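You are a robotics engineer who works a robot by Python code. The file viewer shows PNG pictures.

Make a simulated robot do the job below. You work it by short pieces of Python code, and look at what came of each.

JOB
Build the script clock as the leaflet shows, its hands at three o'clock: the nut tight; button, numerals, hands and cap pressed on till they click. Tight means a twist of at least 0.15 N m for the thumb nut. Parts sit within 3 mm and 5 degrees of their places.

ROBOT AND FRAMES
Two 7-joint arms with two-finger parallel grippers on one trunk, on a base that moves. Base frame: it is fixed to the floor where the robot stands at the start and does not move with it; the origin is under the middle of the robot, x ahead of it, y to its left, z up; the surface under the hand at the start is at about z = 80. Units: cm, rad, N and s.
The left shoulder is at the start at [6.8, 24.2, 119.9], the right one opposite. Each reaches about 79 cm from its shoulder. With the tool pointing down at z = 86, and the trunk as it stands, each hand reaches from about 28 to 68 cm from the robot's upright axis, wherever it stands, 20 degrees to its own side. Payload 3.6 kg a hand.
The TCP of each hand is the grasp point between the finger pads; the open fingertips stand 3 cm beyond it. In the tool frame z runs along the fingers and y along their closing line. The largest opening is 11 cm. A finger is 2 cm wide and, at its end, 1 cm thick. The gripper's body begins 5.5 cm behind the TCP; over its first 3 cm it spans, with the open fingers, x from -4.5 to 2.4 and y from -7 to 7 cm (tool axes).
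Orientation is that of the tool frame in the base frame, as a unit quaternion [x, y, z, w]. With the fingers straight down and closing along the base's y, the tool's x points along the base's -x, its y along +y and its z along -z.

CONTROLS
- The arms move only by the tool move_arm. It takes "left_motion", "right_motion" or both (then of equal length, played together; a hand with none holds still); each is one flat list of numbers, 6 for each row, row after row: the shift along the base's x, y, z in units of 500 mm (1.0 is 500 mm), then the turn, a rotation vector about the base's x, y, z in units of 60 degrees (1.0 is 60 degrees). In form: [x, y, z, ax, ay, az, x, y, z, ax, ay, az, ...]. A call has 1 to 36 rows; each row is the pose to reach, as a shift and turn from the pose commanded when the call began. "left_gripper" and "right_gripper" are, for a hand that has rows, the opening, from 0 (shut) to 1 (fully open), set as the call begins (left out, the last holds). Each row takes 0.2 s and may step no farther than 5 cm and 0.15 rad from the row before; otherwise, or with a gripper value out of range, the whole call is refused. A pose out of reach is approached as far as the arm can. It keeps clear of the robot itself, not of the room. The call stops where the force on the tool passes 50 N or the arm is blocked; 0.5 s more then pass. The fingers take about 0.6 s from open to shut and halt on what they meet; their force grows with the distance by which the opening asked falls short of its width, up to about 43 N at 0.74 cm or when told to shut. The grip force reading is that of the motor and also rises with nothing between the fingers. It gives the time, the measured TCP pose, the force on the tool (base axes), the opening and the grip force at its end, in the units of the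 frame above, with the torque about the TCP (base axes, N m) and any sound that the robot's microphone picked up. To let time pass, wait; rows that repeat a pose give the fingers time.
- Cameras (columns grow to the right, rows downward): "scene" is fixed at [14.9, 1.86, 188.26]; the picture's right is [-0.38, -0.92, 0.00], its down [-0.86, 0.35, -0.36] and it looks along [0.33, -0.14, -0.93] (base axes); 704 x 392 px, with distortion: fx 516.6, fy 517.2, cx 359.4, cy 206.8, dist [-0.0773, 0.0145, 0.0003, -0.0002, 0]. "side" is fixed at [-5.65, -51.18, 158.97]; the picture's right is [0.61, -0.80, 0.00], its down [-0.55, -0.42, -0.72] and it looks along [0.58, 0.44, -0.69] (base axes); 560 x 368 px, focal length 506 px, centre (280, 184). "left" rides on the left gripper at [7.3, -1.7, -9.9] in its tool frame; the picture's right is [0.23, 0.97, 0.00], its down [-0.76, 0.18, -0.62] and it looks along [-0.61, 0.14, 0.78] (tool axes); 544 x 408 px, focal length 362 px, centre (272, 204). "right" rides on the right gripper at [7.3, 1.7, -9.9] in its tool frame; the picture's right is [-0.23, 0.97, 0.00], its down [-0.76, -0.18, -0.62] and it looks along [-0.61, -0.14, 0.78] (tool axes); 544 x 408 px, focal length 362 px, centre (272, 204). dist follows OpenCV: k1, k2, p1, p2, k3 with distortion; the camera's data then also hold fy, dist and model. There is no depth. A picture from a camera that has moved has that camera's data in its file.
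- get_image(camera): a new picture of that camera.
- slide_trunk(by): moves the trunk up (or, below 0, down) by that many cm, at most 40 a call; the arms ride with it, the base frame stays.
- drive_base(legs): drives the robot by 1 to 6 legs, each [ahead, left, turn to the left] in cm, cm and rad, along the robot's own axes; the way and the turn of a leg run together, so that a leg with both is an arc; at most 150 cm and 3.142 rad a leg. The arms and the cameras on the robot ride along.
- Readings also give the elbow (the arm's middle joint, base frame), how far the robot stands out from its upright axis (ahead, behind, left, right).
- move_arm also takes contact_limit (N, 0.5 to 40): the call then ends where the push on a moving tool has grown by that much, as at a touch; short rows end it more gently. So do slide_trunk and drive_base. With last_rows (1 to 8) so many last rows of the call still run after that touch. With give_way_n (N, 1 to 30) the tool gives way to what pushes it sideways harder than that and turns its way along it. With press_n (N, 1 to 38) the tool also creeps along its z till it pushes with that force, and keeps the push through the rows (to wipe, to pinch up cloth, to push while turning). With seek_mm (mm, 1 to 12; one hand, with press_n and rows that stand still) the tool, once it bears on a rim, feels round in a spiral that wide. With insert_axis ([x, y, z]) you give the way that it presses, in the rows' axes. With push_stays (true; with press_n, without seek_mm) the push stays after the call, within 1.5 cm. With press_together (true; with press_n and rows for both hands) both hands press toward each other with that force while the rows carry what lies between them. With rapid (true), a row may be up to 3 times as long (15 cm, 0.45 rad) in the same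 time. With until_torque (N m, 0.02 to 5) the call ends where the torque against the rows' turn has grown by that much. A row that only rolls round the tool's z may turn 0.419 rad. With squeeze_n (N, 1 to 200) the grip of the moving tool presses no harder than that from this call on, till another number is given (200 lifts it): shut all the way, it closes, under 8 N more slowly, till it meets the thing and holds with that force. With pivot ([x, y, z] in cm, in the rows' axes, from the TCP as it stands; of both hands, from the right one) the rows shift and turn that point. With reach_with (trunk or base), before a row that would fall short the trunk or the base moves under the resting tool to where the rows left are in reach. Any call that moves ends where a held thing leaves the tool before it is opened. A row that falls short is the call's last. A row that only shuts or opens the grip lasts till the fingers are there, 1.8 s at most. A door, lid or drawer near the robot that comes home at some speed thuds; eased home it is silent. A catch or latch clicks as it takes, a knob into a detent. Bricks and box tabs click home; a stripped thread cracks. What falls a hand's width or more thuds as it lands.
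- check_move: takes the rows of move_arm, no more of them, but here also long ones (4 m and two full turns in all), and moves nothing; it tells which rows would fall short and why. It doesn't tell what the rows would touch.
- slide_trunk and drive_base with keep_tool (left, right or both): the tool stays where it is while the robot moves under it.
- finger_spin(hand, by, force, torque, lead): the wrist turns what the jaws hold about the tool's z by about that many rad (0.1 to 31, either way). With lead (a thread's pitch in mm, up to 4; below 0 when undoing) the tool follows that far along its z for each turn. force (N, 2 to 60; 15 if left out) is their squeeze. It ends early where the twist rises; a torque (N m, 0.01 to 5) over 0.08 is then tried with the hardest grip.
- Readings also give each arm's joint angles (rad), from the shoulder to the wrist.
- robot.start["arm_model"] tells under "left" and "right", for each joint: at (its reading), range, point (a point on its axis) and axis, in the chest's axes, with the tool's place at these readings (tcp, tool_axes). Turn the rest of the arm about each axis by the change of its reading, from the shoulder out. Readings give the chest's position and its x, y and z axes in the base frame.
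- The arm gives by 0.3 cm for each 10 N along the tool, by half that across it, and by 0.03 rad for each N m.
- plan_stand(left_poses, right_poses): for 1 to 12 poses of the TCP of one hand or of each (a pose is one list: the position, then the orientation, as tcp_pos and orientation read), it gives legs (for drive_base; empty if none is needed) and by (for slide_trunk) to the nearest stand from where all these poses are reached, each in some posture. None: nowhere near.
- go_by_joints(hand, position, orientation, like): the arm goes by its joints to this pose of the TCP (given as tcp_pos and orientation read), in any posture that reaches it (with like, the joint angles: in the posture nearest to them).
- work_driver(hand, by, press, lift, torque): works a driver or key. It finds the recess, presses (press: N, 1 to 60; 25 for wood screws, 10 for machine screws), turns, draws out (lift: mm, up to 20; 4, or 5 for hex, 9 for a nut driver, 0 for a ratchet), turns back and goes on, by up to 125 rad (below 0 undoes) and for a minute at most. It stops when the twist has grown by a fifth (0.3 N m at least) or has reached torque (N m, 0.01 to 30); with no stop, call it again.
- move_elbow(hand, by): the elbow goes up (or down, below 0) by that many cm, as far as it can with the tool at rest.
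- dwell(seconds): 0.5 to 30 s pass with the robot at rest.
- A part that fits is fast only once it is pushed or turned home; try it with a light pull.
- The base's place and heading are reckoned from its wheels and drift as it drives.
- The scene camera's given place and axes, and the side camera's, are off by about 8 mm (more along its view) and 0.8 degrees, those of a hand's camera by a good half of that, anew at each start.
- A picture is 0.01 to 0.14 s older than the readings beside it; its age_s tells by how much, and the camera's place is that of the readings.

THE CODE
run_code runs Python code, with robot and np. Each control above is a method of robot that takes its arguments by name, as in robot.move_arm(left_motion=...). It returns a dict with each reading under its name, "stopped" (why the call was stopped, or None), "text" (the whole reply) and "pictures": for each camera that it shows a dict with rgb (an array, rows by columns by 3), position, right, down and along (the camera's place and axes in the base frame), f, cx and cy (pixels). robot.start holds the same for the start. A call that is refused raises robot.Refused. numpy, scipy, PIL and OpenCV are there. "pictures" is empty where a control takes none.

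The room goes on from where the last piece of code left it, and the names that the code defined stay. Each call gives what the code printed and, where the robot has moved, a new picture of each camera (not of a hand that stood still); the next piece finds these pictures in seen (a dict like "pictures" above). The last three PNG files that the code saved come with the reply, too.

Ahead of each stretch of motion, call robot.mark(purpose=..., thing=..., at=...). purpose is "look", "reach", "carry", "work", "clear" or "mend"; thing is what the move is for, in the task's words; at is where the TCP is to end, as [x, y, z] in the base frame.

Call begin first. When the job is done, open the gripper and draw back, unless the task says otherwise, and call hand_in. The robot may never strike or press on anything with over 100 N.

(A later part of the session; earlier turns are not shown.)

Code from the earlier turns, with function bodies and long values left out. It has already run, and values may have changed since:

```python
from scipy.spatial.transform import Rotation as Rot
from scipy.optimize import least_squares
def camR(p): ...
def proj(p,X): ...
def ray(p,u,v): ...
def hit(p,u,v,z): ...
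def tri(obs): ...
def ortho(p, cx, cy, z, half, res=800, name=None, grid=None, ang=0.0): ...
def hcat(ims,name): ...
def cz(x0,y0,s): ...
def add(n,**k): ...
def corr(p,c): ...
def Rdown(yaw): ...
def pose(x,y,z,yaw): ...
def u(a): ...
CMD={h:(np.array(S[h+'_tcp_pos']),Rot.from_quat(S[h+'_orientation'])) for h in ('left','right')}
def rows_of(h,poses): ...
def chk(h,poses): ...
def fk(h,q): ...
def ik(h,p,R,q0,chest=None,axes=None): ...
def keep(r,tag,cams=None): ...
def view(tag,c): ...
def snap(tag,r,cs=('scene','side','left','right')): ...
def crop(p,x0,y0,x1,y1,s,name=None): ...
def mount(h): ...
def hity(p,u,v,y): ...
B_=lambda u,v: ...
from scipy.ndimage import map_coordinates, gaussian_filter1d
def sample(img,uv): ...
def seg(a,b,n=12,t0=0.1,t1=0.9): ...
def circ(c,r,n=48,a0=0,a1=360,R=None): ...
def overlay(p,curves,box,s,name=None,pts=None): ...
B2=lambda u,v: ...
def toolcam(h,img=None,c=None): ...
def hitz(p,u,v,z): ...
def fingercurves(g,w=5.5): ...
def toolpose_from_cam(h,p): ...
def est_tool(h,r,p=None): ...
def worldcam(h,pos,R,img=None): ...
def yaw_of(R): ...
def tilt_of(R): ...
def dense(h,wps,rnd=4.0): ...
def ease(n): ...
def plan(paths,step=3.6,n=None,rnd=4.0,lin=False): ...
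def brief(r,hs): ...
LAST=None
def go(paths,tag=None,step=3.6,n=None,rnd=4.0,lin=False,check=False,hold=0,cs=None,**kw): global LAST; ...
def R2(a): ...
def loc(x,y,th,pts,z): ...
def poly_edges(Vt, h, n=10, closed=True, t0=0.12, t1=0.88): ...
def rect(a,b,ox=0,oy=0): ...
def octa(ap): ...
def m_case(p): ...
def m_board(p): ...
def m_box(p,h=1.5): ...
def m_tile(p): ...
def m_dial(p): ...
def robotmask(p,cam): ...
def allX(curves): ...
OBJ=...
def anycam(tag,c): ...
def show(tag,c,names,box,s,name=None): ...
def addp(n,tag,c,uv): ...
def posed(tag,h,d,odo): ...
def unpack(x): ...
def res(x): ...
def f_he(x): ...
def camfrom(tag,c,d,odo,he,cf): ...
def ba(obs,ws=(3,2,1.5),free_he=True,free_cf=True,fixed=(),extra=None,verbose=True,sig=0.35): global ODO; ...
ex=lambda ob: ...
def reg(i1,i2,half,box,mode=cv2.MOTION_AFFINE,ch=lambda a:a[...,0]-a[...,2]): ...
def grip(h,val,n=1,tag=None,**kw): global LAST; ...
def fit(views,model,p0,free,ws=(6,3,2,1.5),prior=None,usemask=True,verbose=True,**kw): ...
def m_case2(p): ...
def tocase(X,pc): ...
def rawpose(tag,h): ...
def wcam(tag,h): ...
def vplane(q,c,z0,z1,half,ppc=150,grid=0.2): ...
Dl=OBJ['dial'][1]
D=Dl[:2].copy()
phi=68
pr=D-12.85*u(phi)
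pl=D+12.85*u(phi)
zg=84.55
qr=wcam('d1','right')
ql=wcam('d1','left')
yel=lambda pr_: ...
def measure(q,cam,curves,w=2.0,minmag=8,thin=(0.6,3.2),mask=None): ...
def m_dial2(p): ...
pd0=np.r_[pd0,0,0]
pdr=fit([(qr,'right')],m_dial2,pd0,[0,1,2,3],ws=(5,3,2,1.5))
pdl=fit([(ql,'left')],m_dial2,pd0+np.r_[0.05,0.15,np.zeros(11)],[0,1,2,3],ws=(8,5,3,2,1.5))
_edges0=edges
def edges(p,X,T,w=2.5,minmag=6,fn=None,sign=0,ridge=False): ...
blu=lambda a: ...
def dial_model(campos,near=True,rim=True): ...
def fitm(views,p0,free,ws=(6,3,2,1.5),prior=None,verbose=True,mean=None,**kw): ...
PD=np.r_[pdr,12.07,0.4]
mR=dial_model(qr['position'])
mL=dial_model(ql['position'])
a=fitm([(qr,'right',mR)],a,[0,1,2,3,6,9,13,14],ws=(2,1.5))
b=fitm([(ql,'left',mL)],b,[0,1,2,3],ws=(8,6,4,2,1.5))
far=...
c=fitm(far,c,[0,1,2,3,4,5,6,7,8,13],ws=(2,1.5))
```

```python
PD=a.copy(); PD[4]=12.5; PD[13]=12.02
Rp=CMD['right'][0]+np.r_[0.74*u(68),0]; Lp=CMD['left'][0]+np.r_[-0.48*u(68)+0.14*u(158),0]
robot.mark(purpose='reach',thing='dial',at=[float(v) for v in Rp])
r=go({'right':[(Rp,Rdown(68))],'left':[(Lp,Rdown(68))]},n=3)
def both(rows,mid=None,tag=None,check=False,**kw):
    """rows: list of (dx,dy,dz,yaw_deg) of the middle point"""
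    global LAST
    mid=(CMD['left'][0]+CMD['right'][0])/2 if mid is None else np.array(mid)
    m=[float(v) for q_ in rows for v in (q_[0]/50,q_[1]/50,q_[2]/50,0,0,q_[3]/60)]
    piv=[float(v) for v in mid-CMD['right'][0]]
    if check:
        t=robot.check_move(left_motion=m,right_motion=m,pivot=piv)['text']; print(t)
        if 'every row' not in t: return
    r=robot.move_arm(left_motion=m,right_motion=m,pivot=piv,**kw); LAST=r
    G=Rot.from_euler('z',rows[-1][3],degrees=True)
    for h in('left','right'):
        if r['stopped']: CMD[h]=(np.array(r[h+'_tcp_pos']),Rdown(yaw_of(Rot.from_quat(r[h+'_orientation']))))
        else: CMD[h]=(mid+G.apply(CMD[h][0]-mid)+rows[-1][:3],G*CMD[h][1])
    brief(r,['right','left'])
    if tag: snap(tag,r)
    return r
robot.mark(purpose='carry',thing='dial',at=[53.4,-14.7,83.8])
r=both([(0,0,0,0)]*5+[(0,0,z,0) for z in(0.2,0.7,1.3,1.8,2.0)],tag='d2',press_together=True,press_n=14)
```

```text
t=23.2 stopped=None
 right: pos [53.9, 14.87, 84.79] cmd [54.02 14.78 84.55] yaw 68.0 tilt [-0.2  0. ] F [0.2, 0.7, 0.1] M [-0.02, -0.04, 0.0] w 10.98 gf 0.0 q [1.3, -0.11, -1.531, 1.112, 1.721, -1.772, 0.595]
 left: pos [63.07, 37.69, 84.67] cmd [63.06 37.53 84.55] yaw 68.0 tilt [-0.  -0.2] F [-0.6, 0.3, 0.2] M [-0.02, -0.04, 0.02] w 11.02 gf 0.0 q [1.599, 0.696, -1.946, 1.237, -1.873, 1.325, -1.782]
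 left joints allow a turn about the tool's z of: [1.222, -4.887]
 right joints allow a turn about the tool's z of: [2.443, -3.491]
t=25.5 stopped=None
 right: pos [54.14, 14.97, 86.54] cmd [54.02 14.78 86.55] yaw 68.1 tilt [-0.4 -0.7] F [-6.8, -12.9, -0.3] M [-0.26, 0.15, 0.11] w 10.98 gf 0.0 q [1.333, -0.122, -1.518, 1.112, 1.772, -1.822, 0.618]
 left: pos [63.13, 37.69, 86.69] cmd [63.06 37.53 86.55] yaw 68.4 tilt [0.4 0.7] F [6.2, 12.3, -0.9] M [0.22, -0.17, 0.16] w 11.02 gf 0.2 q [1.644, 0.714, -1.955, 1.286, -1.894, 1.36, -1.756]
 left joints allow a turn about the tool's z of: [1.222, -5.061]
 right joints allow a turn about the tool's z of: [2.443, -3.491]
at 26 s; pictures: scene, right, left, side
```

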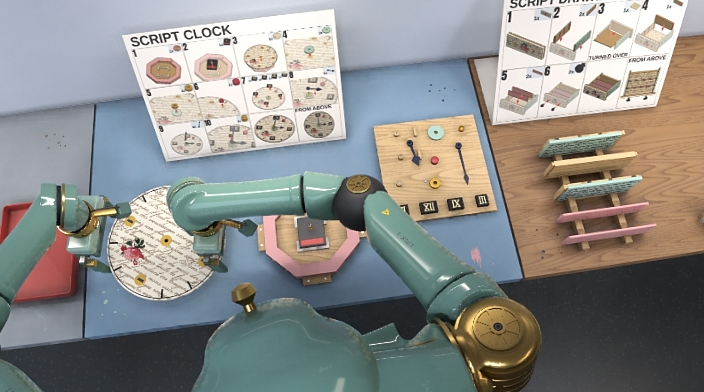

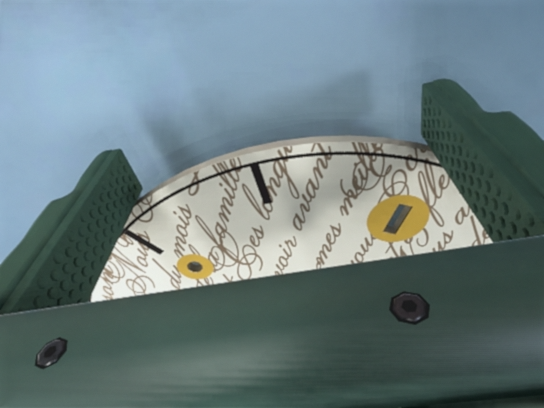

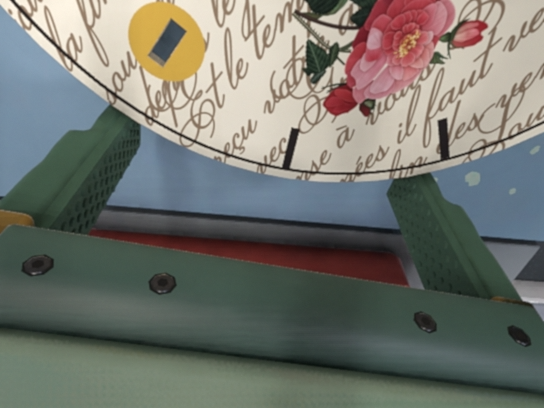

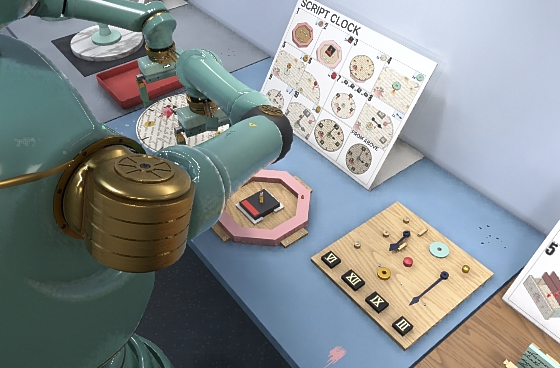

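```python
def dialfit(tag,guess,cs=('right','left','scene')):
    out={}
    for c in cs:
        q=anycam(tag,c); p=PD.copy(); p[:4]=guess; near=c in('left','right')
        print(c,end=' ')
        out[c]=fitm([(q,c,dial_model(q['position'],near))],p,[0,1,2,3] if near else [0,1,2],ws=(8,5,3,2,1.5) if near else (2,2,1.5))
    return out
o=dialfit('d2',[58.6,26.25,-49.4,84.72])
for h in('right','left'):
    q=wcam('d2',h); print(h,view('d2',h)['pose'][0],end=' '); fitm([(q,h,dial_model(q['position']))],o[h],[0,1,2,3,11,12],ws=(2,1.5))
cs_=OBJ['case'][1]; print(cs_)
```

```text
right [ 58.637  26.263 -49.29   84.686] sd [0.005 0.004 0.031 0.005] [(162, 0.19)]
left [ 58.702  26.527 -49.402  84.728] sd [0.003 0.006 0.033 0.007] [(164, 0.23)]
scene [ 58.686  26.125 -49.46 ] sd [0.008 0.007 0.065] [(192, 0.1)]
right [54.138 14.984 86.538] [ 58.657  26.271 -49.418  84.715   0.205  -0.255] sd [0.015 0.005 0.126 0.012 0.09  0.144] [(161, 0.15)]
left [63.127 37.652 86.603] [ 58.687  26.534 -49.497  84.723  -0.022  -0.13 ] sd [0.012 0.008 0.076 0.024 0.15  0.072] [(163, 0.21)]
[ 50.607  -2.817 -14.333  81.962   9.969   7.465]
at 26 s; pictures: none, as the robot has not moved
```

```python
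sh_=np.array([-8.08,-28.97]); rot=35.1; N=30
tt=np.arange(1,N+1)/N
def sstep(t,a,b): x=np.clip((t-a)/(b-a),0,1); return x*x*(3-2*x)
rows=[(sh_[0]*sstep(t,0.06,0.9),sh_[1]*sstep(t,0.06,0.9),4.2*sstep(t,-0.02,0.24)-2.4*sstep(t,0.8,1.0),rot*sstep(t,0.06,0.9)) for t in tt]
for h in('left','right'): CMD[h]=(view('d2',h)['pose'][0].copy(),CMD[h][1])
r=both(rows,mid=[58.67,26.3,86.55],tag='d3',check=True,press_together=True,press_n=14)
```

```text
every row is in reach
t=31.9 stopped=None
 right: pos [52.76, -8.46, 88.56] cmd [ 53.39 -14.53  88.34] yaw 102.9 tilt [-0.2  1.9] F [3.6, -11.8, 1.0] M [1.22, 0.37, -0.07] w 10.98 gf 0.0 q [1.253, 0.646, -1.377, 1.806, 1.815, -1.871, -0.075]
 left: pos [48.95, 3.1, 88.45] cmd [47.71  9.18 88.4 ] yaw 103.4 tilt [ 0.4 -1.5] F [-3.4, 10.8, -1.0] M [-1.14, -0.33, 0.09] w 11.02 gf 0.0 q [1.566, 0.108, -1.806, 1.604, -2.185, 1.546, -0.255]
 left joints allow a turn about the tool's z of: [2.793, -3.665]
 right joints allow a turn about the tool's z of: [3.142, -2.967]
at 32 s; pictures: scene, right, left, side
```

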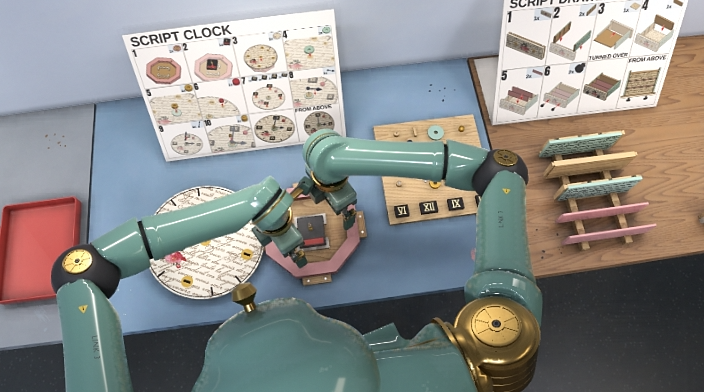

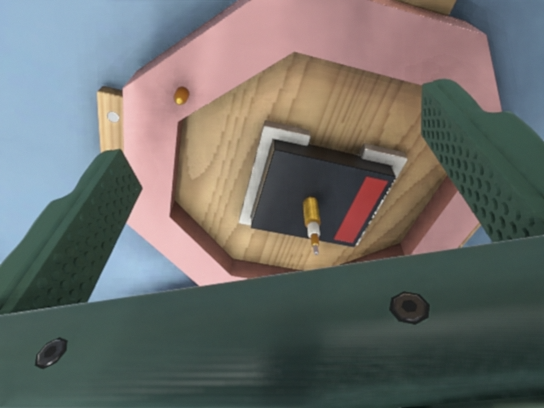

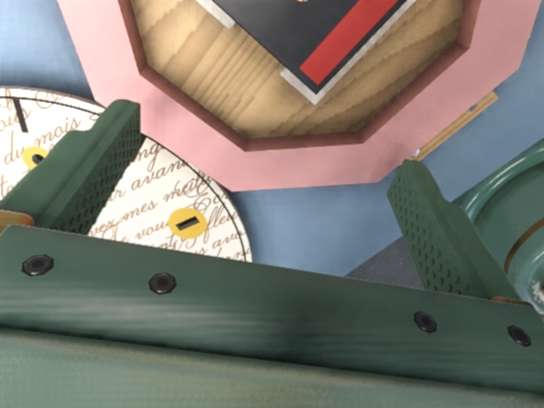

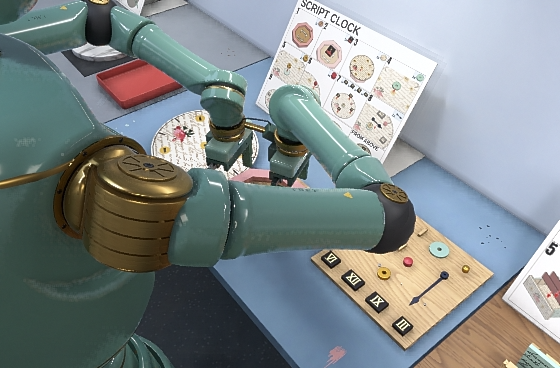

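```python
print(r['text'])
hcat([crop(view('d3','scene')['p'],130,160,340,320,4.5),crop(view('d3','side')['p'],130,90,330,210,4.5)],'a.png')
crop(view('d3','left')['p'],0,70,280,290,4,'b.png')
```

```text
time_s: 31.9
left_tcp_pos: [48.95, 3.1, 88.45]
left_orientation: [0.785, -0.62, 0.011, 0.008]
left_contact_force: [-3.4, 10.8, -1.0]
left_moment: [-1.14, -0.33, 0.09]
left_grip_width: 11.02
left_gripper_force: 0.0
left_joint angles: [1.566, 0.108, -1.806, 1.604, -2.185, 1.546, -0.255]
left_elbow: [44.59, 31.5, 114.73]
right_tcp_pos: [52.76, -8.46, 88.56]
right_orientation: [0.782, -0.623, -0.012, -0.012]
right_contact_force: [3.6, -11.8, 1.0]
right_moment: [1.22, 0.37, -0.07]
right_grip_width: 10.98
right_gripper_force: 0.0
right_joint angles: [1.253, 0.646, -1.377, 1.806, 1.815, -1.871, -0.075]
right_elbow: [37.69, -34.21, 108.58]
left joints allow a turn about the tool's z of: [2.793, -3.665]
right joints allow a turn about the tool's z of: [3.142, -2.967]
trunk travel left (down, up): [-31.5, 44.9]
robot x, y, heading: [7.27, 6.69, -0.004]
stands out: [53.0, 32.3, 30.8, 47.4]
chest position: [11.87, 6.65, 120.16]
chest axes: [[0.9908, -0.003, -0.1352], [0.0031, 1.0, 0.0002], [0.1352, -0.0006, 0.9908]]
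at 32 s; pictures: a.png, b.png
```

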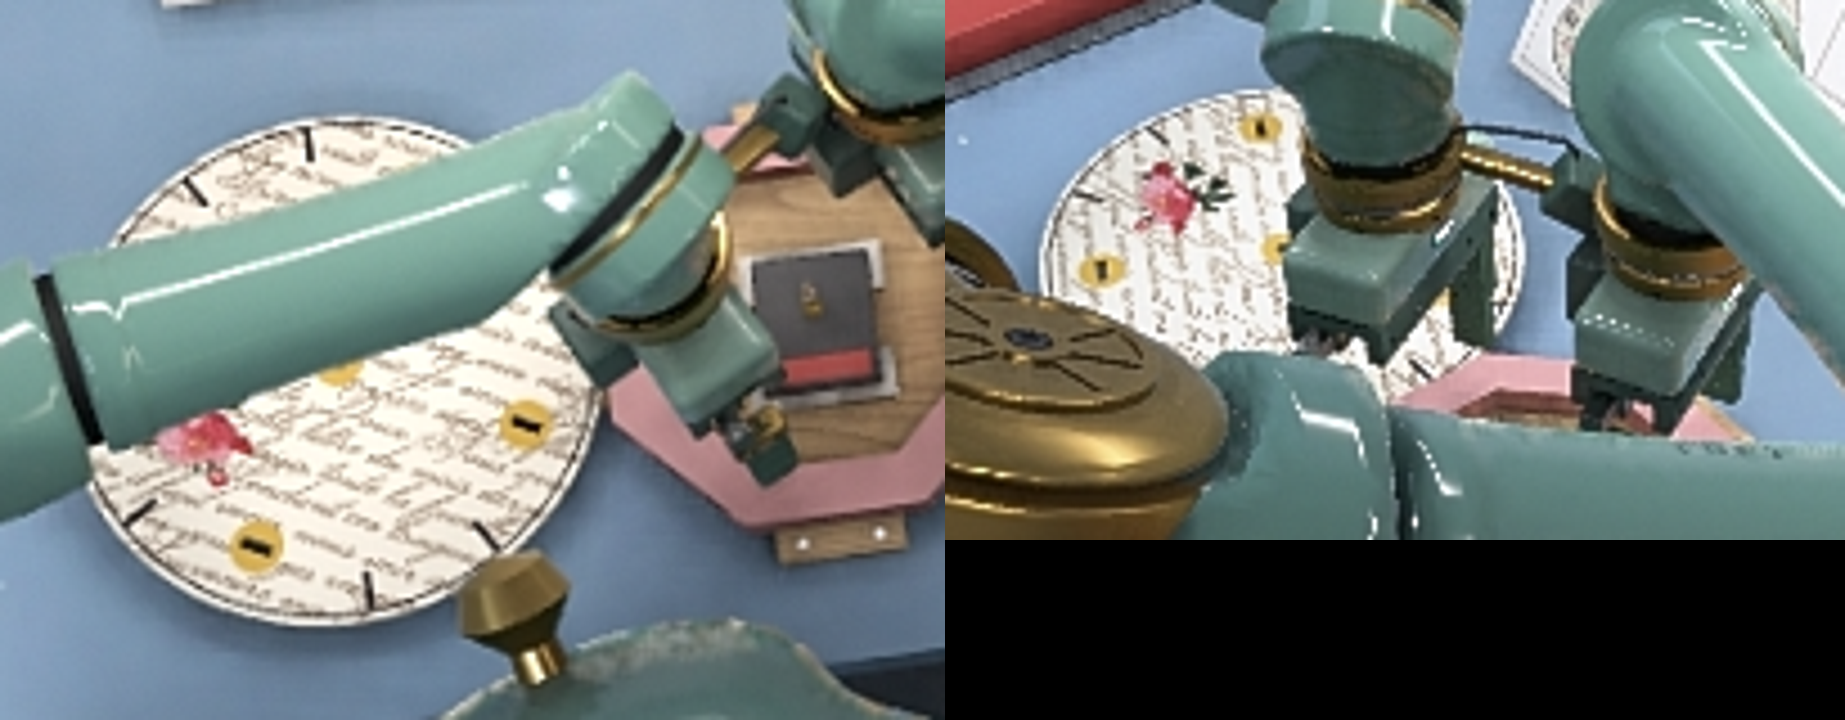

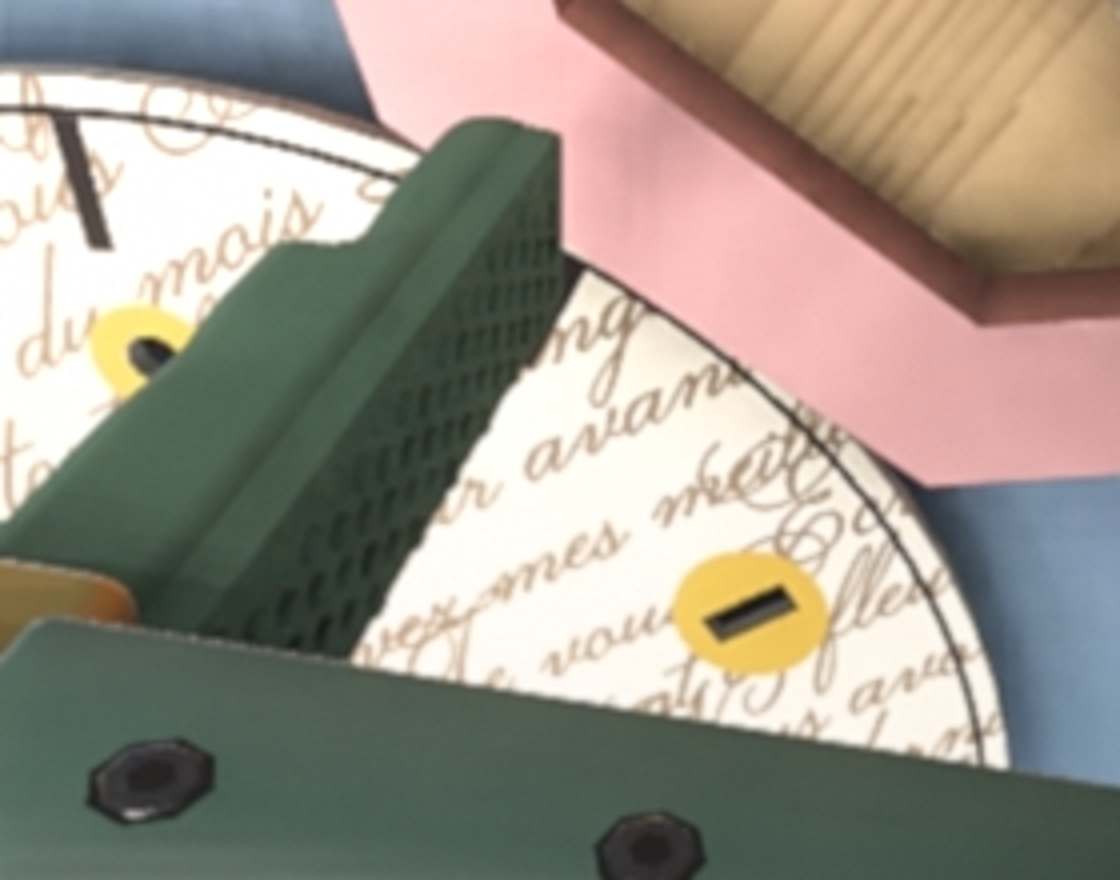

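```python
qs=anycam('d3','scene'); qd=anycam('d3','side'); ql=wcam('d3','left')
a_=cz(130,160,4.5); b_=lambda u_,v_:(130+(u_-945)/4.5,90+v_/4.5); c_=cz(0,70,4)
ob=[(qs,(9.365,180),a_(256,547)),(qs,(9.365,-90),a_(525,424)),(qs,(0,0),a_(338,362)),(qd,(9.365,180),b_(1102,270)),(qd,(9.365,90),b_(1261,129)),(ql,(9.365,-90),c_(751,613)),(ql,(8.69,-32),c_(150,357))]
def f(x):
    Rt=Rot.from_rotvec(np.radians([x[4],x[5],0])).as_matrix()
    return np.concatenate([proj(q,x[:3]+Rt@np.r_[r_*u(x[3]+a),0])-uv for q,(r_,a),uv in ob])
s=least_squares(f,[56,19,82,-40,5,0]); print(s.x,s.fun)
p=PD.copy(); p[[0,1,3,2,11,12]]=s.x
p3=fitm([(qs,'scene',dial_model(qs['position'],False)),(qd,'side',dial_model(qd['position'],False)),(ql,'left',dial_model(ql['position'],True,False))],p,[0,1,2,3,11,12],ws=(4,3,2,1.5))
Rt=Rot.from_rotvec(np.radians([p3[11],p3[12],0])).as_matrix()
for a in range(-180,180,30):
    X=p3[[0,1,3]]+Rt@np.r_[12.5*u(a),0]; print(a,X.round(2),tocase(X,cs_).round(2))
print(fit([(ql,'left')],m_case2,cs_,[0,1,2,3],ws=(8,5,3,2,1.5)),fit([(wcam('d3','right'),'right')],m_case2,cs_,[0,1,2,3],ws=(8,5,3,2,1.5)))
overlay(qs,[allX(dial_model(qs['position'],False)(p3))],(130,160,340,320),5,'a.png')
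```

```text
[ 56.499  18.929  82.631 -39.459   5.669  -2.807] [ 0.008  0.164 -0.137  0.124 -0.339 -0.103 -0.147  0.266 -0.068 -0.171  0.167  0.158 -0.128 -0.274]
[ 56.531  18.935 -39.686  82.599   5.758  -2.342] sd [0.005 0.008 0.043 0.01  0.056 0.088] [(174, 0.18), (128, 0.16), (114, 0.22)]
-180 [44.04 18.96 82.09] [-11.75  19.47]
-150 [45.73 12.74 81.53] [-8.58 13.86]
-120 [50.31  8.18 81.26] [-3.01 10.58]
-90 [56.56  6.5  81.34] [ 3.46 10.5 ]
-60 [62.8   8.15 81.77] [ 9.1  13.65]
-30 [67.36 12.69 82.41] [12.39 19.18]
0 [69.02 18.91 83.11] [12.46 25.61]
30 [67.33 25.13 83.67] [ 9.29 31.22]
60 [62.75 29.69 83.94] [ 3.72 34.5 ]
90 [56.51 31.37 83.85] [-2.75 34.58]
120 [50.26 29.72 83.43] [-8.39 31.44]
150 [45.7  25.18 82.78] [-11.68  25.91]
[ 50.603  -2.599 -14.355  81.94    9.969   7.465] sd [0.003 0.004 0.055 0.005] n 165 med 0.09
[ 50.589  -2.584 -14.218  81.947   9.969   7.465] sd [0.002 0.002 0.046 0.004] n 203 med 0.16
[ 50.603  -2.599 -14.355  81.94    9.969   7.465] [ 50.589  -2.584 -14.218  81.947   9.969   7.465]
at 32 s; pictures: a.png
```

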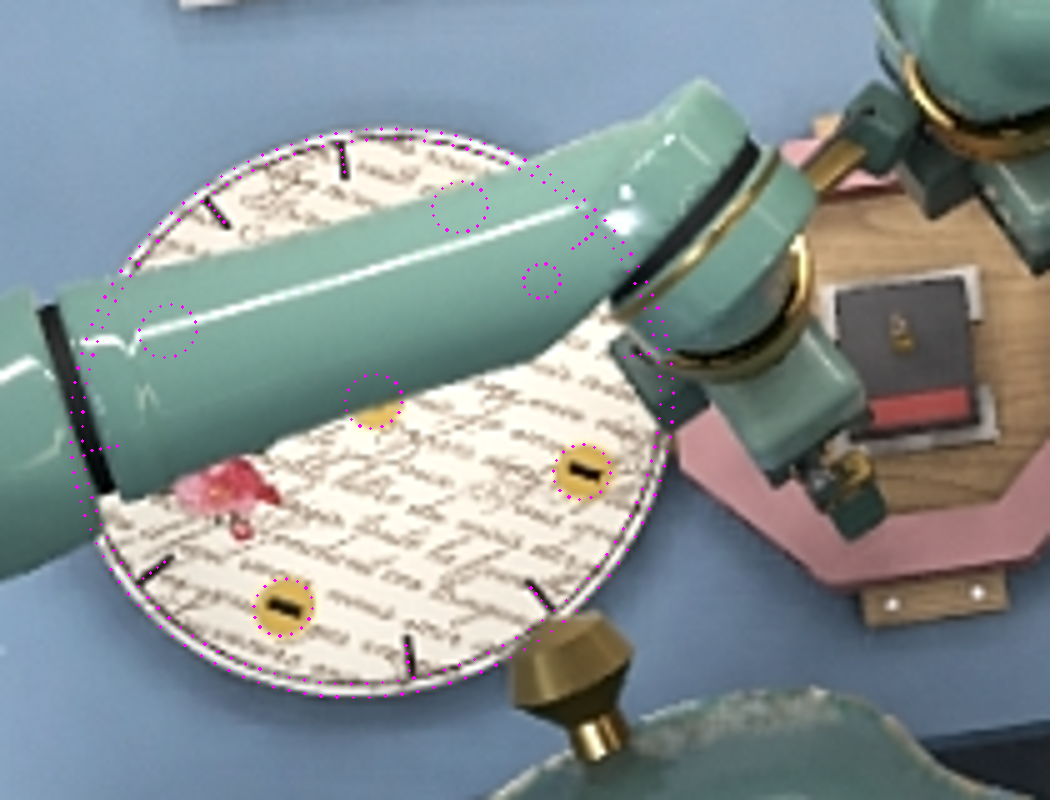

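```python
phi=cs_[2]+90; beta=4.5
def dial_R(p): return Rot.from_rotvec(np.radians([p[11],p[12],0]))
def clasp(p,phi,gap=(0,0),lat=(0,0),zc=(2.15,1.95),beta=4.5):
    """hand poses for a clasp on dial pose p; returns {'right':(pos,R),'left':(pos,R)}"""
    Rd=dial_R(p); c0=p[[0,1,3]]-0.4*Rd.apply([0,0,1]); ax=Rd.apply(np.r_[u(phi),0]); tg=Rd.apply(np.r_[u(phi+90),0]); t0=np.r_[u(phi+90),0]; a0=np.r_[u(phi),0]
    roll=Rot.from_rotvec(a0*np.arcsin(tg[2])); out={}
    for i,(h,sg) in enumerate((('right',-1),('left',1))):
        R=roll*Rot.from_rotvec(t0*np.radians(beta)*sg)*Rdown(phi)
        Pc=c0+sg*11.225*ax+sg*gap[i]*a0+lat[i]*t0
        out[h]=(Pc-R.apply([sg*0.955,0,zc[i]]),R)
    return out
p3h=p3.copy(); p3h[1]+=0.18   # hand readings run about 2 mm left of the fixed cameras
G=clasp(p3h,phi,gap=(0.35,0.6),lat=(0.2,0))
for h in G: print(h,G[h][0],'tip z',(G[h][0]+G[h][1].apply([0,0,3]))[2],tilt_of(G[h][1]))
CMD['right']=(np.array([52.76,-8.46,88.45])+np.r_[0.25*u(103),0],Rdown(103.1)); CMD['left']=(np.array([48.95,3.1,88.45])-np.r_[0.25*u(103),0],Rdown(103.1))
robot.mark(purpose='mend',thing='dial',at=[float(v) for v in G['right'][0]])
up=np.array([0,0,1.])
r=go({'right':[((53.0,-3,89.8),Rdown(93)),(G['right'][0]+5.5*up,G['right'][1]),(G['right'][0]+3.4*up,G['right'][1])],
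      'left':[((50.5,14,91),Rdown(93)),(G['left'][0]+5.3*up,G['left'][1]),(G['left'][0]+3.0*up,G['left'][1])]},'e1',check=True,rnd=3,step=3.0)
```

```text
right [53.206  6.972 83.065] tip z 80.07460173126081 [1.926 4.148]
left [59.697 31.629 85.274] tip z 82.28361797158513 [-0.299 -4.563]
t=35.3 stopped=None
 right: pos [53.21, 6.81, 86.47] cmd [53.21  6.97 86.47] yaw 75.8 tilt [2. 4.] F [0.1, -0.1, -1.0] M [-0.03, -0.01, 0.03] w 10.98 gf 0.1 q [1.283, 0.22, -1.484, 1.534, 1.693, -1.766, 0.524]
 left: pos [59.61, 31.71, 88.33] cmd [59.7  31.63 88.27] yaw 75.9 tilt [-0.7 -4.7] F [0.4, -0.4, 0.7] M [-0.01, 0.02, 0.01] w 11.02 gf 0.0 q [1.663, 0.747, -1.913, 1.513, -1.894, 1.36, -1.454]
 left joints allow a turn about the tool's z of: [1.571, -4.887]
 right joints allow a turn about the tool's z of: [2.443, -3.491]
at 35 s; pictures: scene, right, left, side
```

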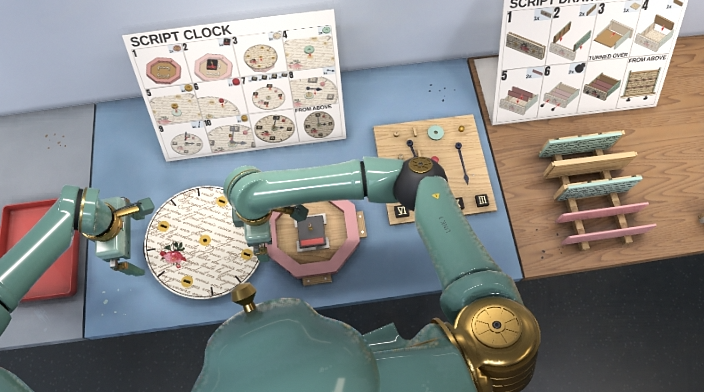

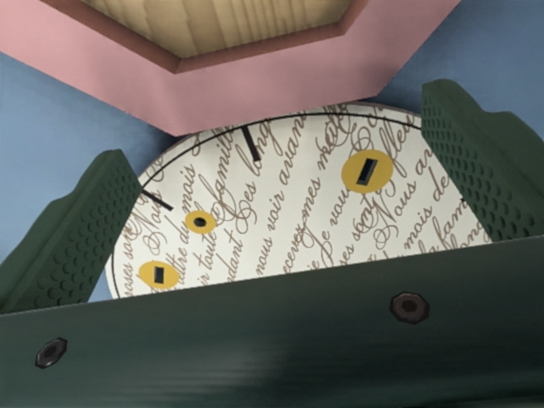

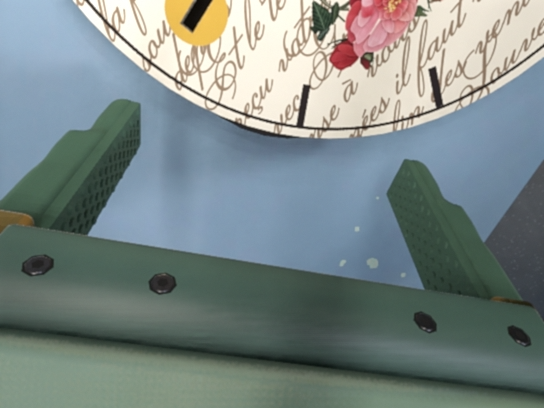

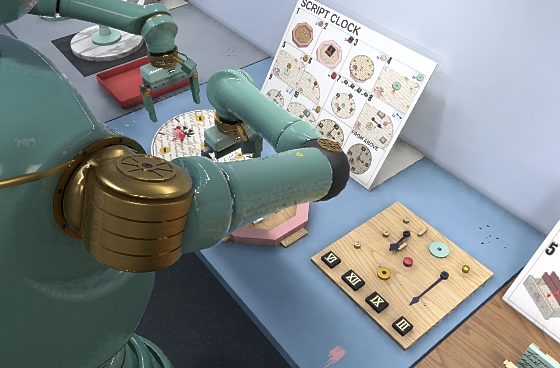

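```python
for h in('right','left'):
    v=view('e1',h); p_,R_=est_tool(h,v['r'],v['p']); v['raw']=(p_,R_); v['pose']=v['raw']; print(h,p_,CMD[h][0],tilt_of(R_),yaw_of(R_)); CMD[h]=(p_.copy(),CMD[h][1])
qr=wcam('e1','right'); ql=wcam('e1','left'); qs=anycam('e1','scene')
ps_=fitm([(qs,'scene',dial_model(qs['position'],False)),(anycam('d3','side'),'side',dial_model(qd['position'],False))],p3,[0,1,2,3,11,12],ws=(2,1.5))
per=fitm([(qr,'right',dial_model(qr['position'],True,False))],ps_,[0,1,2,3],ws=(8,5,3,2,1.5))
fitm([(qr,'right',dial_model(qr['position'],True,False))],per,[0,1,2,3,11,12],ws=(2,1.5))
pel=fitm([(ql,'left',dial_model(ql['position'],True,True))],ps_,[0,1,2,3],ws=(8,5,3,2,1.5))
pce=fit([(qr,'right')],m_case2,cs_,[0,1,2,3],ws=(8,5,3,2,1.5))
im=ortho(ql,58.5,28,82.4,9,900,None,1); hcat([im,overlay(qr,[allX(dial_model(qr['position'],True,False)(per)),allX(m_case2(pce))],(60,0,500,320),2.0)],'a.png')
```

```text
right [53.221  6.738 86.466] [53.206  6.972 86.465] [1.973 4.056] 75.78839002881492
left [59.576 31.725 88.261] [59.697 31.629 88.274] [-0.672 -4.695] 75.84789026326752
[ 56.534  18.895 -39.359  82.552   6.455  -2.452] sd [0.011 0.009 0.054 0.024 0.11  0.099] [(242, 0.09), (125, 0.09)]
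[ 56.543  18.917 -39.264  82.539] sd [0.004 0.003 0.022 0.005] [(191, 0.12)]
[ 56.54   18.912 -39.283  82.496   6.064  -2.453] sd [0.005 0.004 0.029 0.013 0.095 0.044] [(191, 0.1)]
[ 56.5    19.155 -39.165  82.504] sd [0.003 0.004 0.025 0.009] [(171, 0.16)]
[ 50.699  -2.733 -14.322  81.882   9.969   7.465] sd [0.004 0.004 0.058 0.009] n 96 med 0.11
at 35 s; pictures: a.png
```

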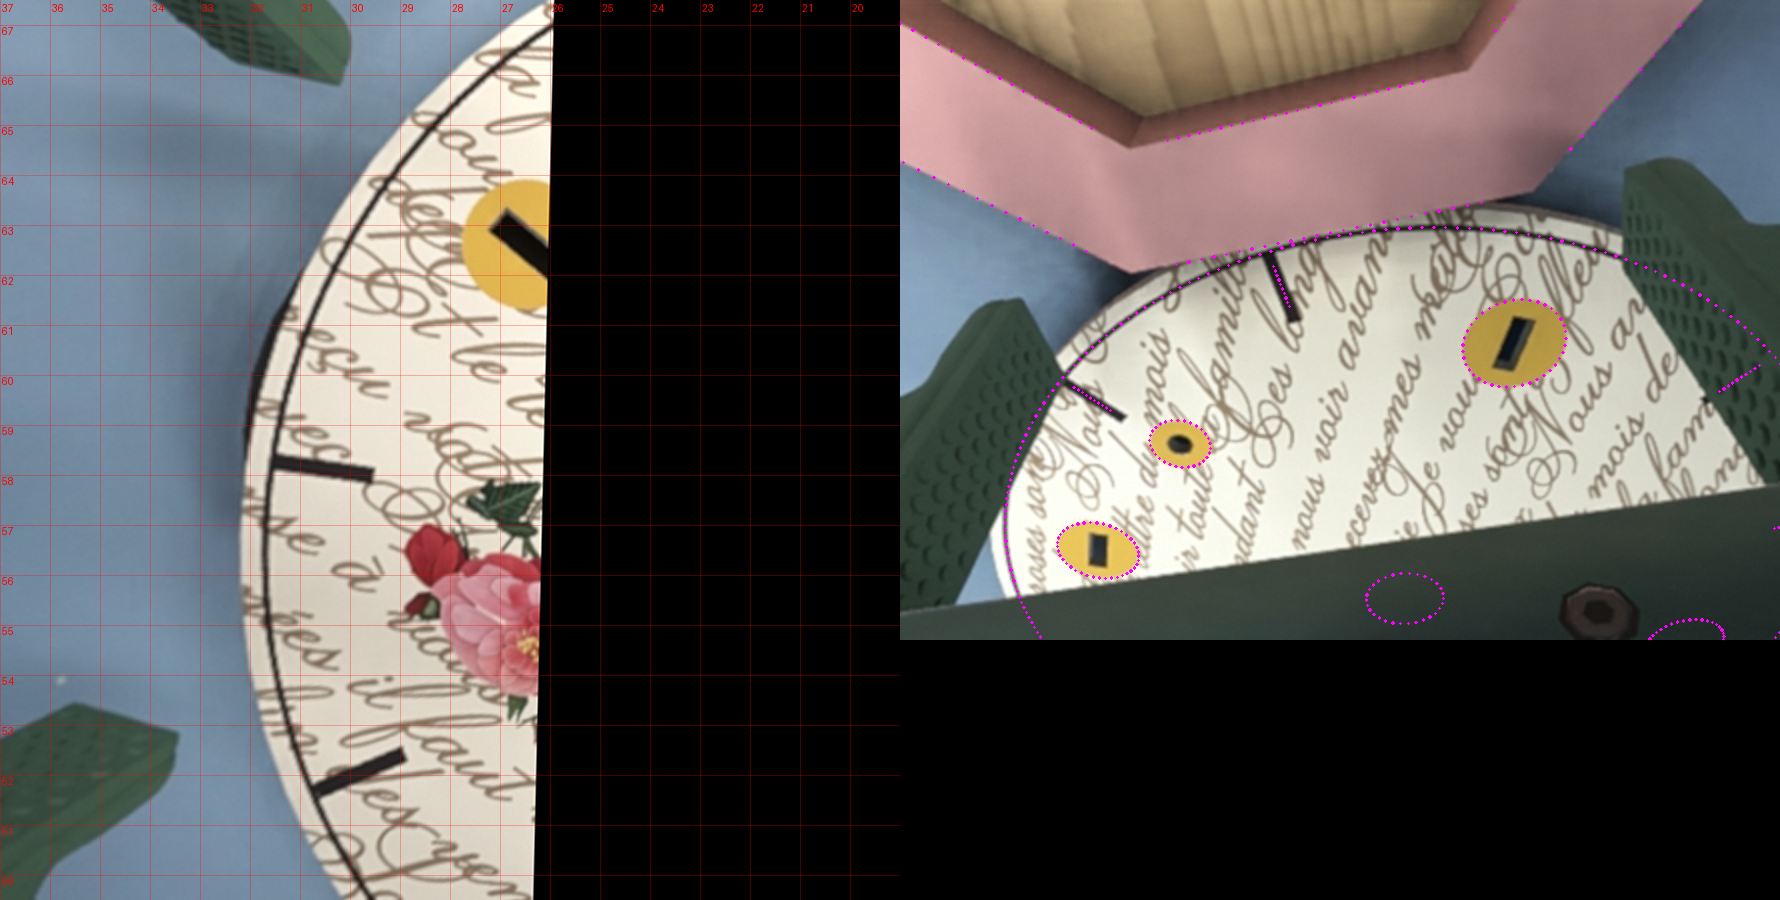

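```python
per[[3,11,12]]=[82.50,6.07,-2.45]; per[:3]=[56.54,18.912,-39.28]
pl_=pel.copy(); pl_[11]=6.07; pel=fitm([(ql,'left',dial_model(ql['position'],True,True))],pl_,[0,1,2,3],ws=(3,2,1.5))
print(tocase(per[:2],pce))
ZC=(2.32,1.95)
Gr=clasp(per,phi,gap=(0.33,0.5),lat=(0.1,0),zc=ZC)['right']; Gl=clasp(pel,phi,gap=(0.33,0.5),zc=ZC)['left']
def fingerpts(pos,R,zs=(3,2.5,2,1.5,1)):
    return np.array([pos+R.apply([x,sg*y,z]) for sg in(-1,1) for x in(-1,1) for y in(5.5,6.5) for z in zs]).reshape(2,-1,3)
F=fingerpts(*Gr); nrm=np.array([u(45*k) for k in range(8)])
for f_ in F:
    low=f_[f_[:,2]<82.2]; print('case clr',((tocase(low,pce)@nrm.T).max(1)-9.97).min().round(2),'dial clr',(np.linalg.norm(dial_R(per).inv().apply(f_-per[[0,1,3]])[:,:2],axis=1)-12.5).min().round(2),'zmin',f_[:,2].min().round(2))
print(Gr[0],Gl[0])
robot.mark(purpose='mend',thing='dial',at=[float(v) for v in Gr[0]])
r=go({'right':[(np.r_[Gr[0][:2],85.6],Gr[1]),Gr],'left':[(np.r_[Gl[0][:2],87.4],Gl[1]),Gl]},'e2',n=9,rnd=0.3,contact_limit=5)
```

```text
[ 56.494  19.151 -39.19   82.567] sd [0.003 0.005 0.025 0.009] [(171, 0.17)]
[ 0.305 22.417]
case clr 0.37 dial clr 0.17 zmin 80.09
case clr 0.09 dial clr 0.26 zmin 79.9
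[53.313  6.761 83.072] [59.632 31.564 85.306]
t=37.5 stopped=None
 right: pos [53.34, 6.89, 83.18] cmd [53.31  6.76 83.07] yaw 75.8 tilt [1.9 4.3] F [-0.2, 0.8, 0.2] M [0.01, 0.0, 0.02] w 10.98 gf 0.0 q [1.222, 0.204, -1.494, 1.47, 1.609, -1.702, 0.457]
 left: pos [59.62, 31.64, 85.31] cmd [59.63 31.56 85.31] yaw 76.0 tilt [-0.7 -4.7] F [-0.3, -0.3, -0.1] M [-0.03, 0.02, 0.02] w 11.02 gf 0.0 q [1.597, 0.719, -1.913, 1.463, -1.902, 1.3, -1.443]
 left joints allow a turn about the tool's z of: [1.571, -4.887]
 right joints allow a turn about the tool's z of: [2.443, -3.316]
at 38 s; pictures: scene, right, left, side
```

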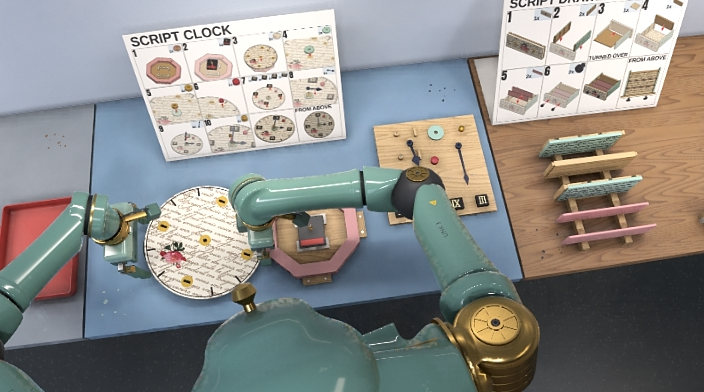

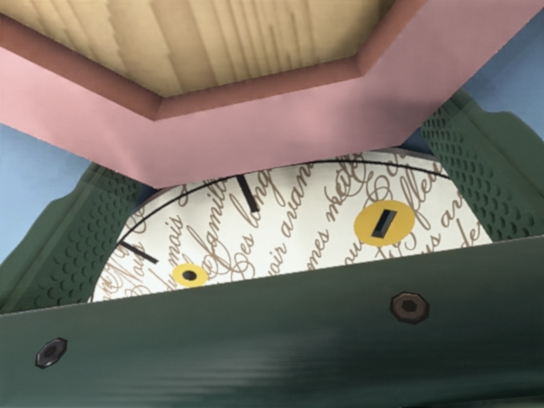

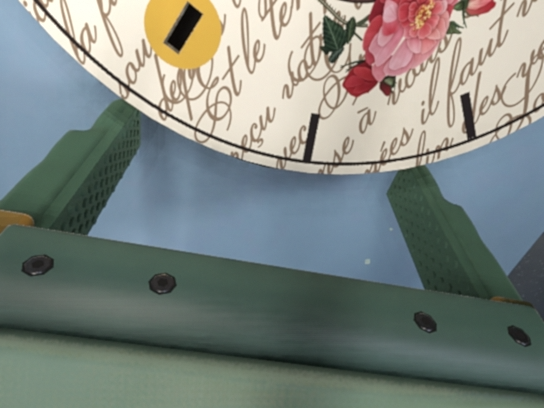

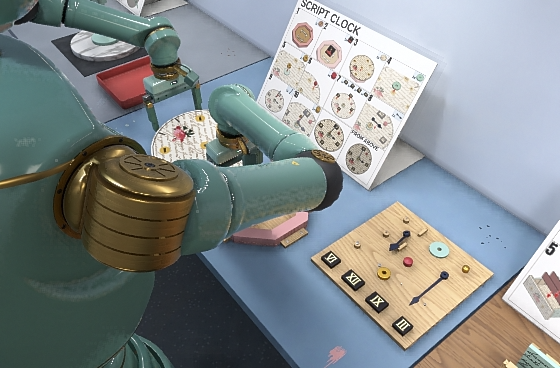

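```python
def handfit(tag,h,p0,rim,free=(0,1,2,3),ws=(8,5,3,2,1.5)):
    q=wcam(tag,h); print(h,end=' '); return fitm([(q,h,dial_model(q['position'],True,rim))],p0,list(free),ws=ws)
def in_tool(tag,h,p):
    pos,R=view(tag,h)['pose']; return R.inv().apply(p[[0,1,3]]-pos)
def rimz(tag,h,p):
    # tool-z of the dial's top at the two finger contacts, and gap along tool x
    pos,R=view(tag,h)['pose']; sg=-1 if h=='right' else 1; o=[]
    X,_=circ(p[[0,1,3]],12.5,3600,R=dial_R(p).as_matrix()); Y=R.inv().apply(X-pos); Y=Y[np.abs(Y[:,0])<4]
    for y in(-5.5,5.5): k=np.abs(Y[:,1]-y).argmin(); o.append((round(float(sg*Y[k,0]-0.955),2),round(float(Y[k,2]),2)))
    return o
e2r=handfit('e2','right',per,False); e2l=handfit('e2','left',pel,True)
print(rimz('e2','right',e2r),rimz('e2','left',e2l))
tg={}
for h,p in(('right',e2r),('left',e2l)):
    pos=view('e2',h)['pose'][0]; want=clasp(p,phi,gap=(-0.38,-0.38),zc=ZC)[h][0]; d=want-pos; print(h,d)
    d[2]=(0.04 if h=='right' else -0.06); tg[h]=[(CMD[h][0]+d,CMD[h][1])]
r=go(tg,'e3',n=7,lin=True,hold=2)
```

```text
right [ 56.534  18.99  -39.226  82.527] sd [0.005 0.004 0.03  0.005] [(120, 0.13)]
left [ 56.42   19.248 -39.277  82.595] sd [0.003 0.005 0.03  0.008] [(150, 0.18)]
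[(0.27, 1.97), (0.45, 1.97)] [(0.6, 1.48), (0.53, 1.55)]
right [ 0.299  0.7   -0.014]
left [-0.245 -0.834  0.083]
t=39.4 stopped=None
 right: pos [53.5, 7.16, 83.01] cmd [53.61  7.46 83.11] yaw 75.7 tilt [1.7 3.9] F [-1.7, -8.9, 0.6] M [-0.21, 0.14, 0.05] w 10.98 gf 0.0 q [1.225, 0.183, -1.496, 1.438, 1.616, -1.709, 0.452]
 left: pos [59.52, 31.05, 85.38] cmd [59.39 30.73 85.25] yaw 75.9 tilt [-0.2 -4.4] F [1.4, 7.5, -0.6] M [0.13, 0.04, -0.06] w 11.02 gf 0.0 q [1.599, 0.714, -1.915, 1.482, -1.92, 1.299, -1.412]
 left joints allow a turn about the tool's z of: [1.571, -4.887]
 right joints allow a turn about the tool's z of: [2.443, -3.316]
at 39 s; pictures: scene, right, left, side
```

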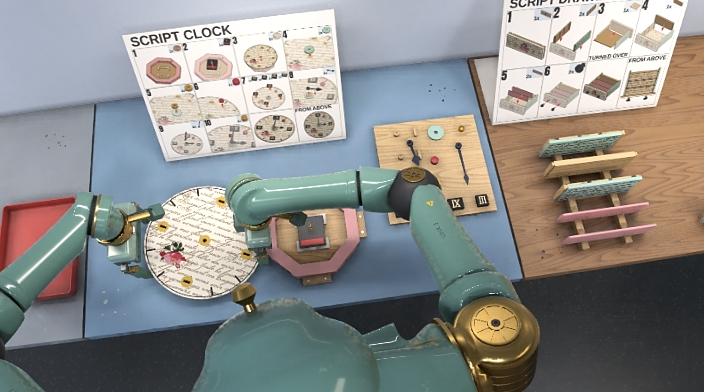

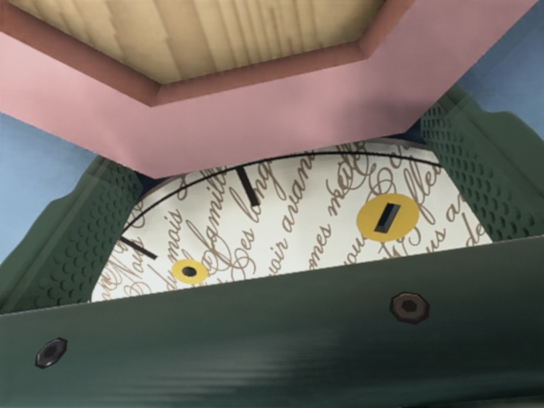

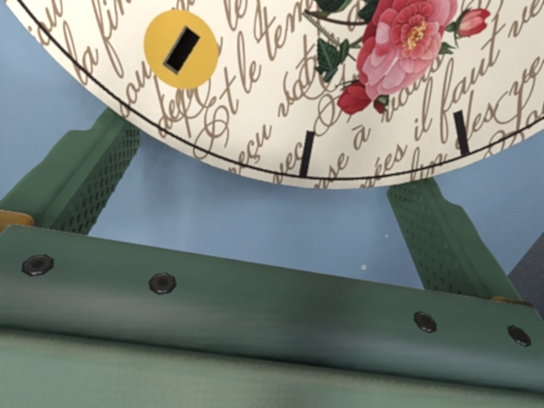

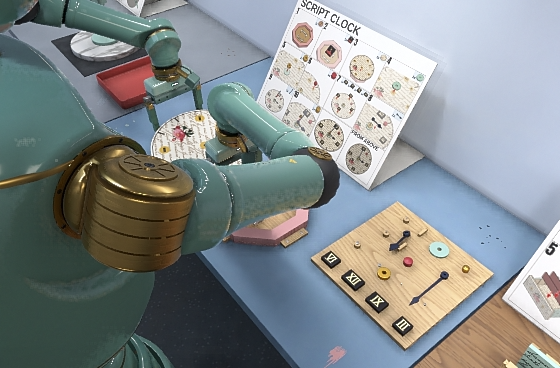

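```python
def play(P_,tag=None,check=False,cs=None,**kw):
    """P_: {hand:[(pos,R),...]} absolute row poses"""
    global LAST
    m={h+'_motion':rows_of(h,p) for h,p in P_.items()}
    if check:
        t=robot.check_move(**m)['text']
        if 'every row' not in t: print('CHECK',t); return
    r=robot.move_arm(**m,**kw); LAST=r
    for h,p in P_.items():
        if r['stopped']: CMD[h]=(np.array(r[h+'_tcp_pos']),Rot.from_quat(r[h+'_orientation']))
        else: CMD[h]=(np.array(p[-1][0],float),p[-1][1])
    brief(r,list(P_))
    if tag:
        snap(tag,r,cs or ['scene','side']+list(P_))
        for h in P_: view(tag,h)['cmd']=CMD[h]
    return r
a0=np.r_[u(phi),0]; t0=np.r_[u(phi+90),0]; rollang=np.arcsin(dial_R(per).apply(t0)[2]); print(np.degrees(rollang))
Pp={}
for h,sq,dz in(('right',0.62,3.04),('left',-0.42,0.5)):
    p0,R0=CMD[h]; L=[(p0+a0*sq*k/4,R0) for k in range(1,5)]
    for k in range(1,13):
        s_=sstep(k/12,0,1); L.append((p0+a0*(sq+0.25*sstep(k/12,0,0.4))+up*dz*s_,Rot.from_rotvec(-a0*rollang*s_)*R0))
    Pp[h]=L+[L[-1]]*2
robot.mark(purpose='carry',thing='dial',at=[53.0,-14.8,84.3])
r=play(Pp,'e4',check=True)
def dialall(tag,guess,tilt=(0,0)):
    p=PD.copy(); p[:4]=guess; p[11:13]=tilt; o={}
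    for h in('right','left'):
        o[h]=handfit(tag,h,p,h=='left'); o[h+'T']=handfit(tag,h,o[h],h=='left',(0,1,2,3,11,12),(2,1.5)); print('   contacts',rimz(tag,h,o[h+'T']))
    return o
o=dialall('e4',[56.6,19.4,-39.3,84.3])
```

```text
-0.8691710837622991
t=43.1 stopped=None
 right: pos [53.88, 7.65, 85.88] cmd [53.83  8.3  86.15] yaw 75.8 tilt [0.9 2.9] F [-6.9, -24.1, -1.2] M [-0.45, 0.19, 0.21] w 10.98 gf 0.0 q [1.285, 0.168, -1.487, 1.445, 1.712, -1.78, 0.496]
 left: pos [59.79, 31.52, 85.87] cmd [59.35 30.56 85.75] yaw 75.9 tilt [-0.6 -3.4] F [6.7, 25.3, -0.5] M [0.3, -0.2, -0.04] w 11.03 gf 0.4 q [1.613, 0.709, -1.922, 1.468, -1.918, 1.323, -1.428]
 left joints allow a turn about the tool's z of: [1.571, -4.887]
 right joints allow a turn about the tool's z of: [2.443, -3.491]
right [ 56.824  19.473 -39.145  84.093] sd [0.006 0.005 0.041 0.006] [(126, 0.28)]
right [ 56.804  19.515 -38.894  84.233   1.064  -0.046] sd [0.017 0.006 0.131 0.012 0.095 0.137] [(127, 0.13)]
   contacts [(0.01, 1.95), (0.01, 1.9)]
left [ 56.419  19.646 -40.527  84.318] sd [0.006 0.007 0.042 0.009] [(39, 0.6)]
left [ 56.363  19.651 -40.809  84.034   1.863  -0.964] sd [0.044 0.008 0.209 0.064 0.38  0.325] [(39, 0.36)]
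   contacts [(0.22, 1.45), (-0.14, 1.46)]
at 43 s; pictures: scene, right, left, side
```

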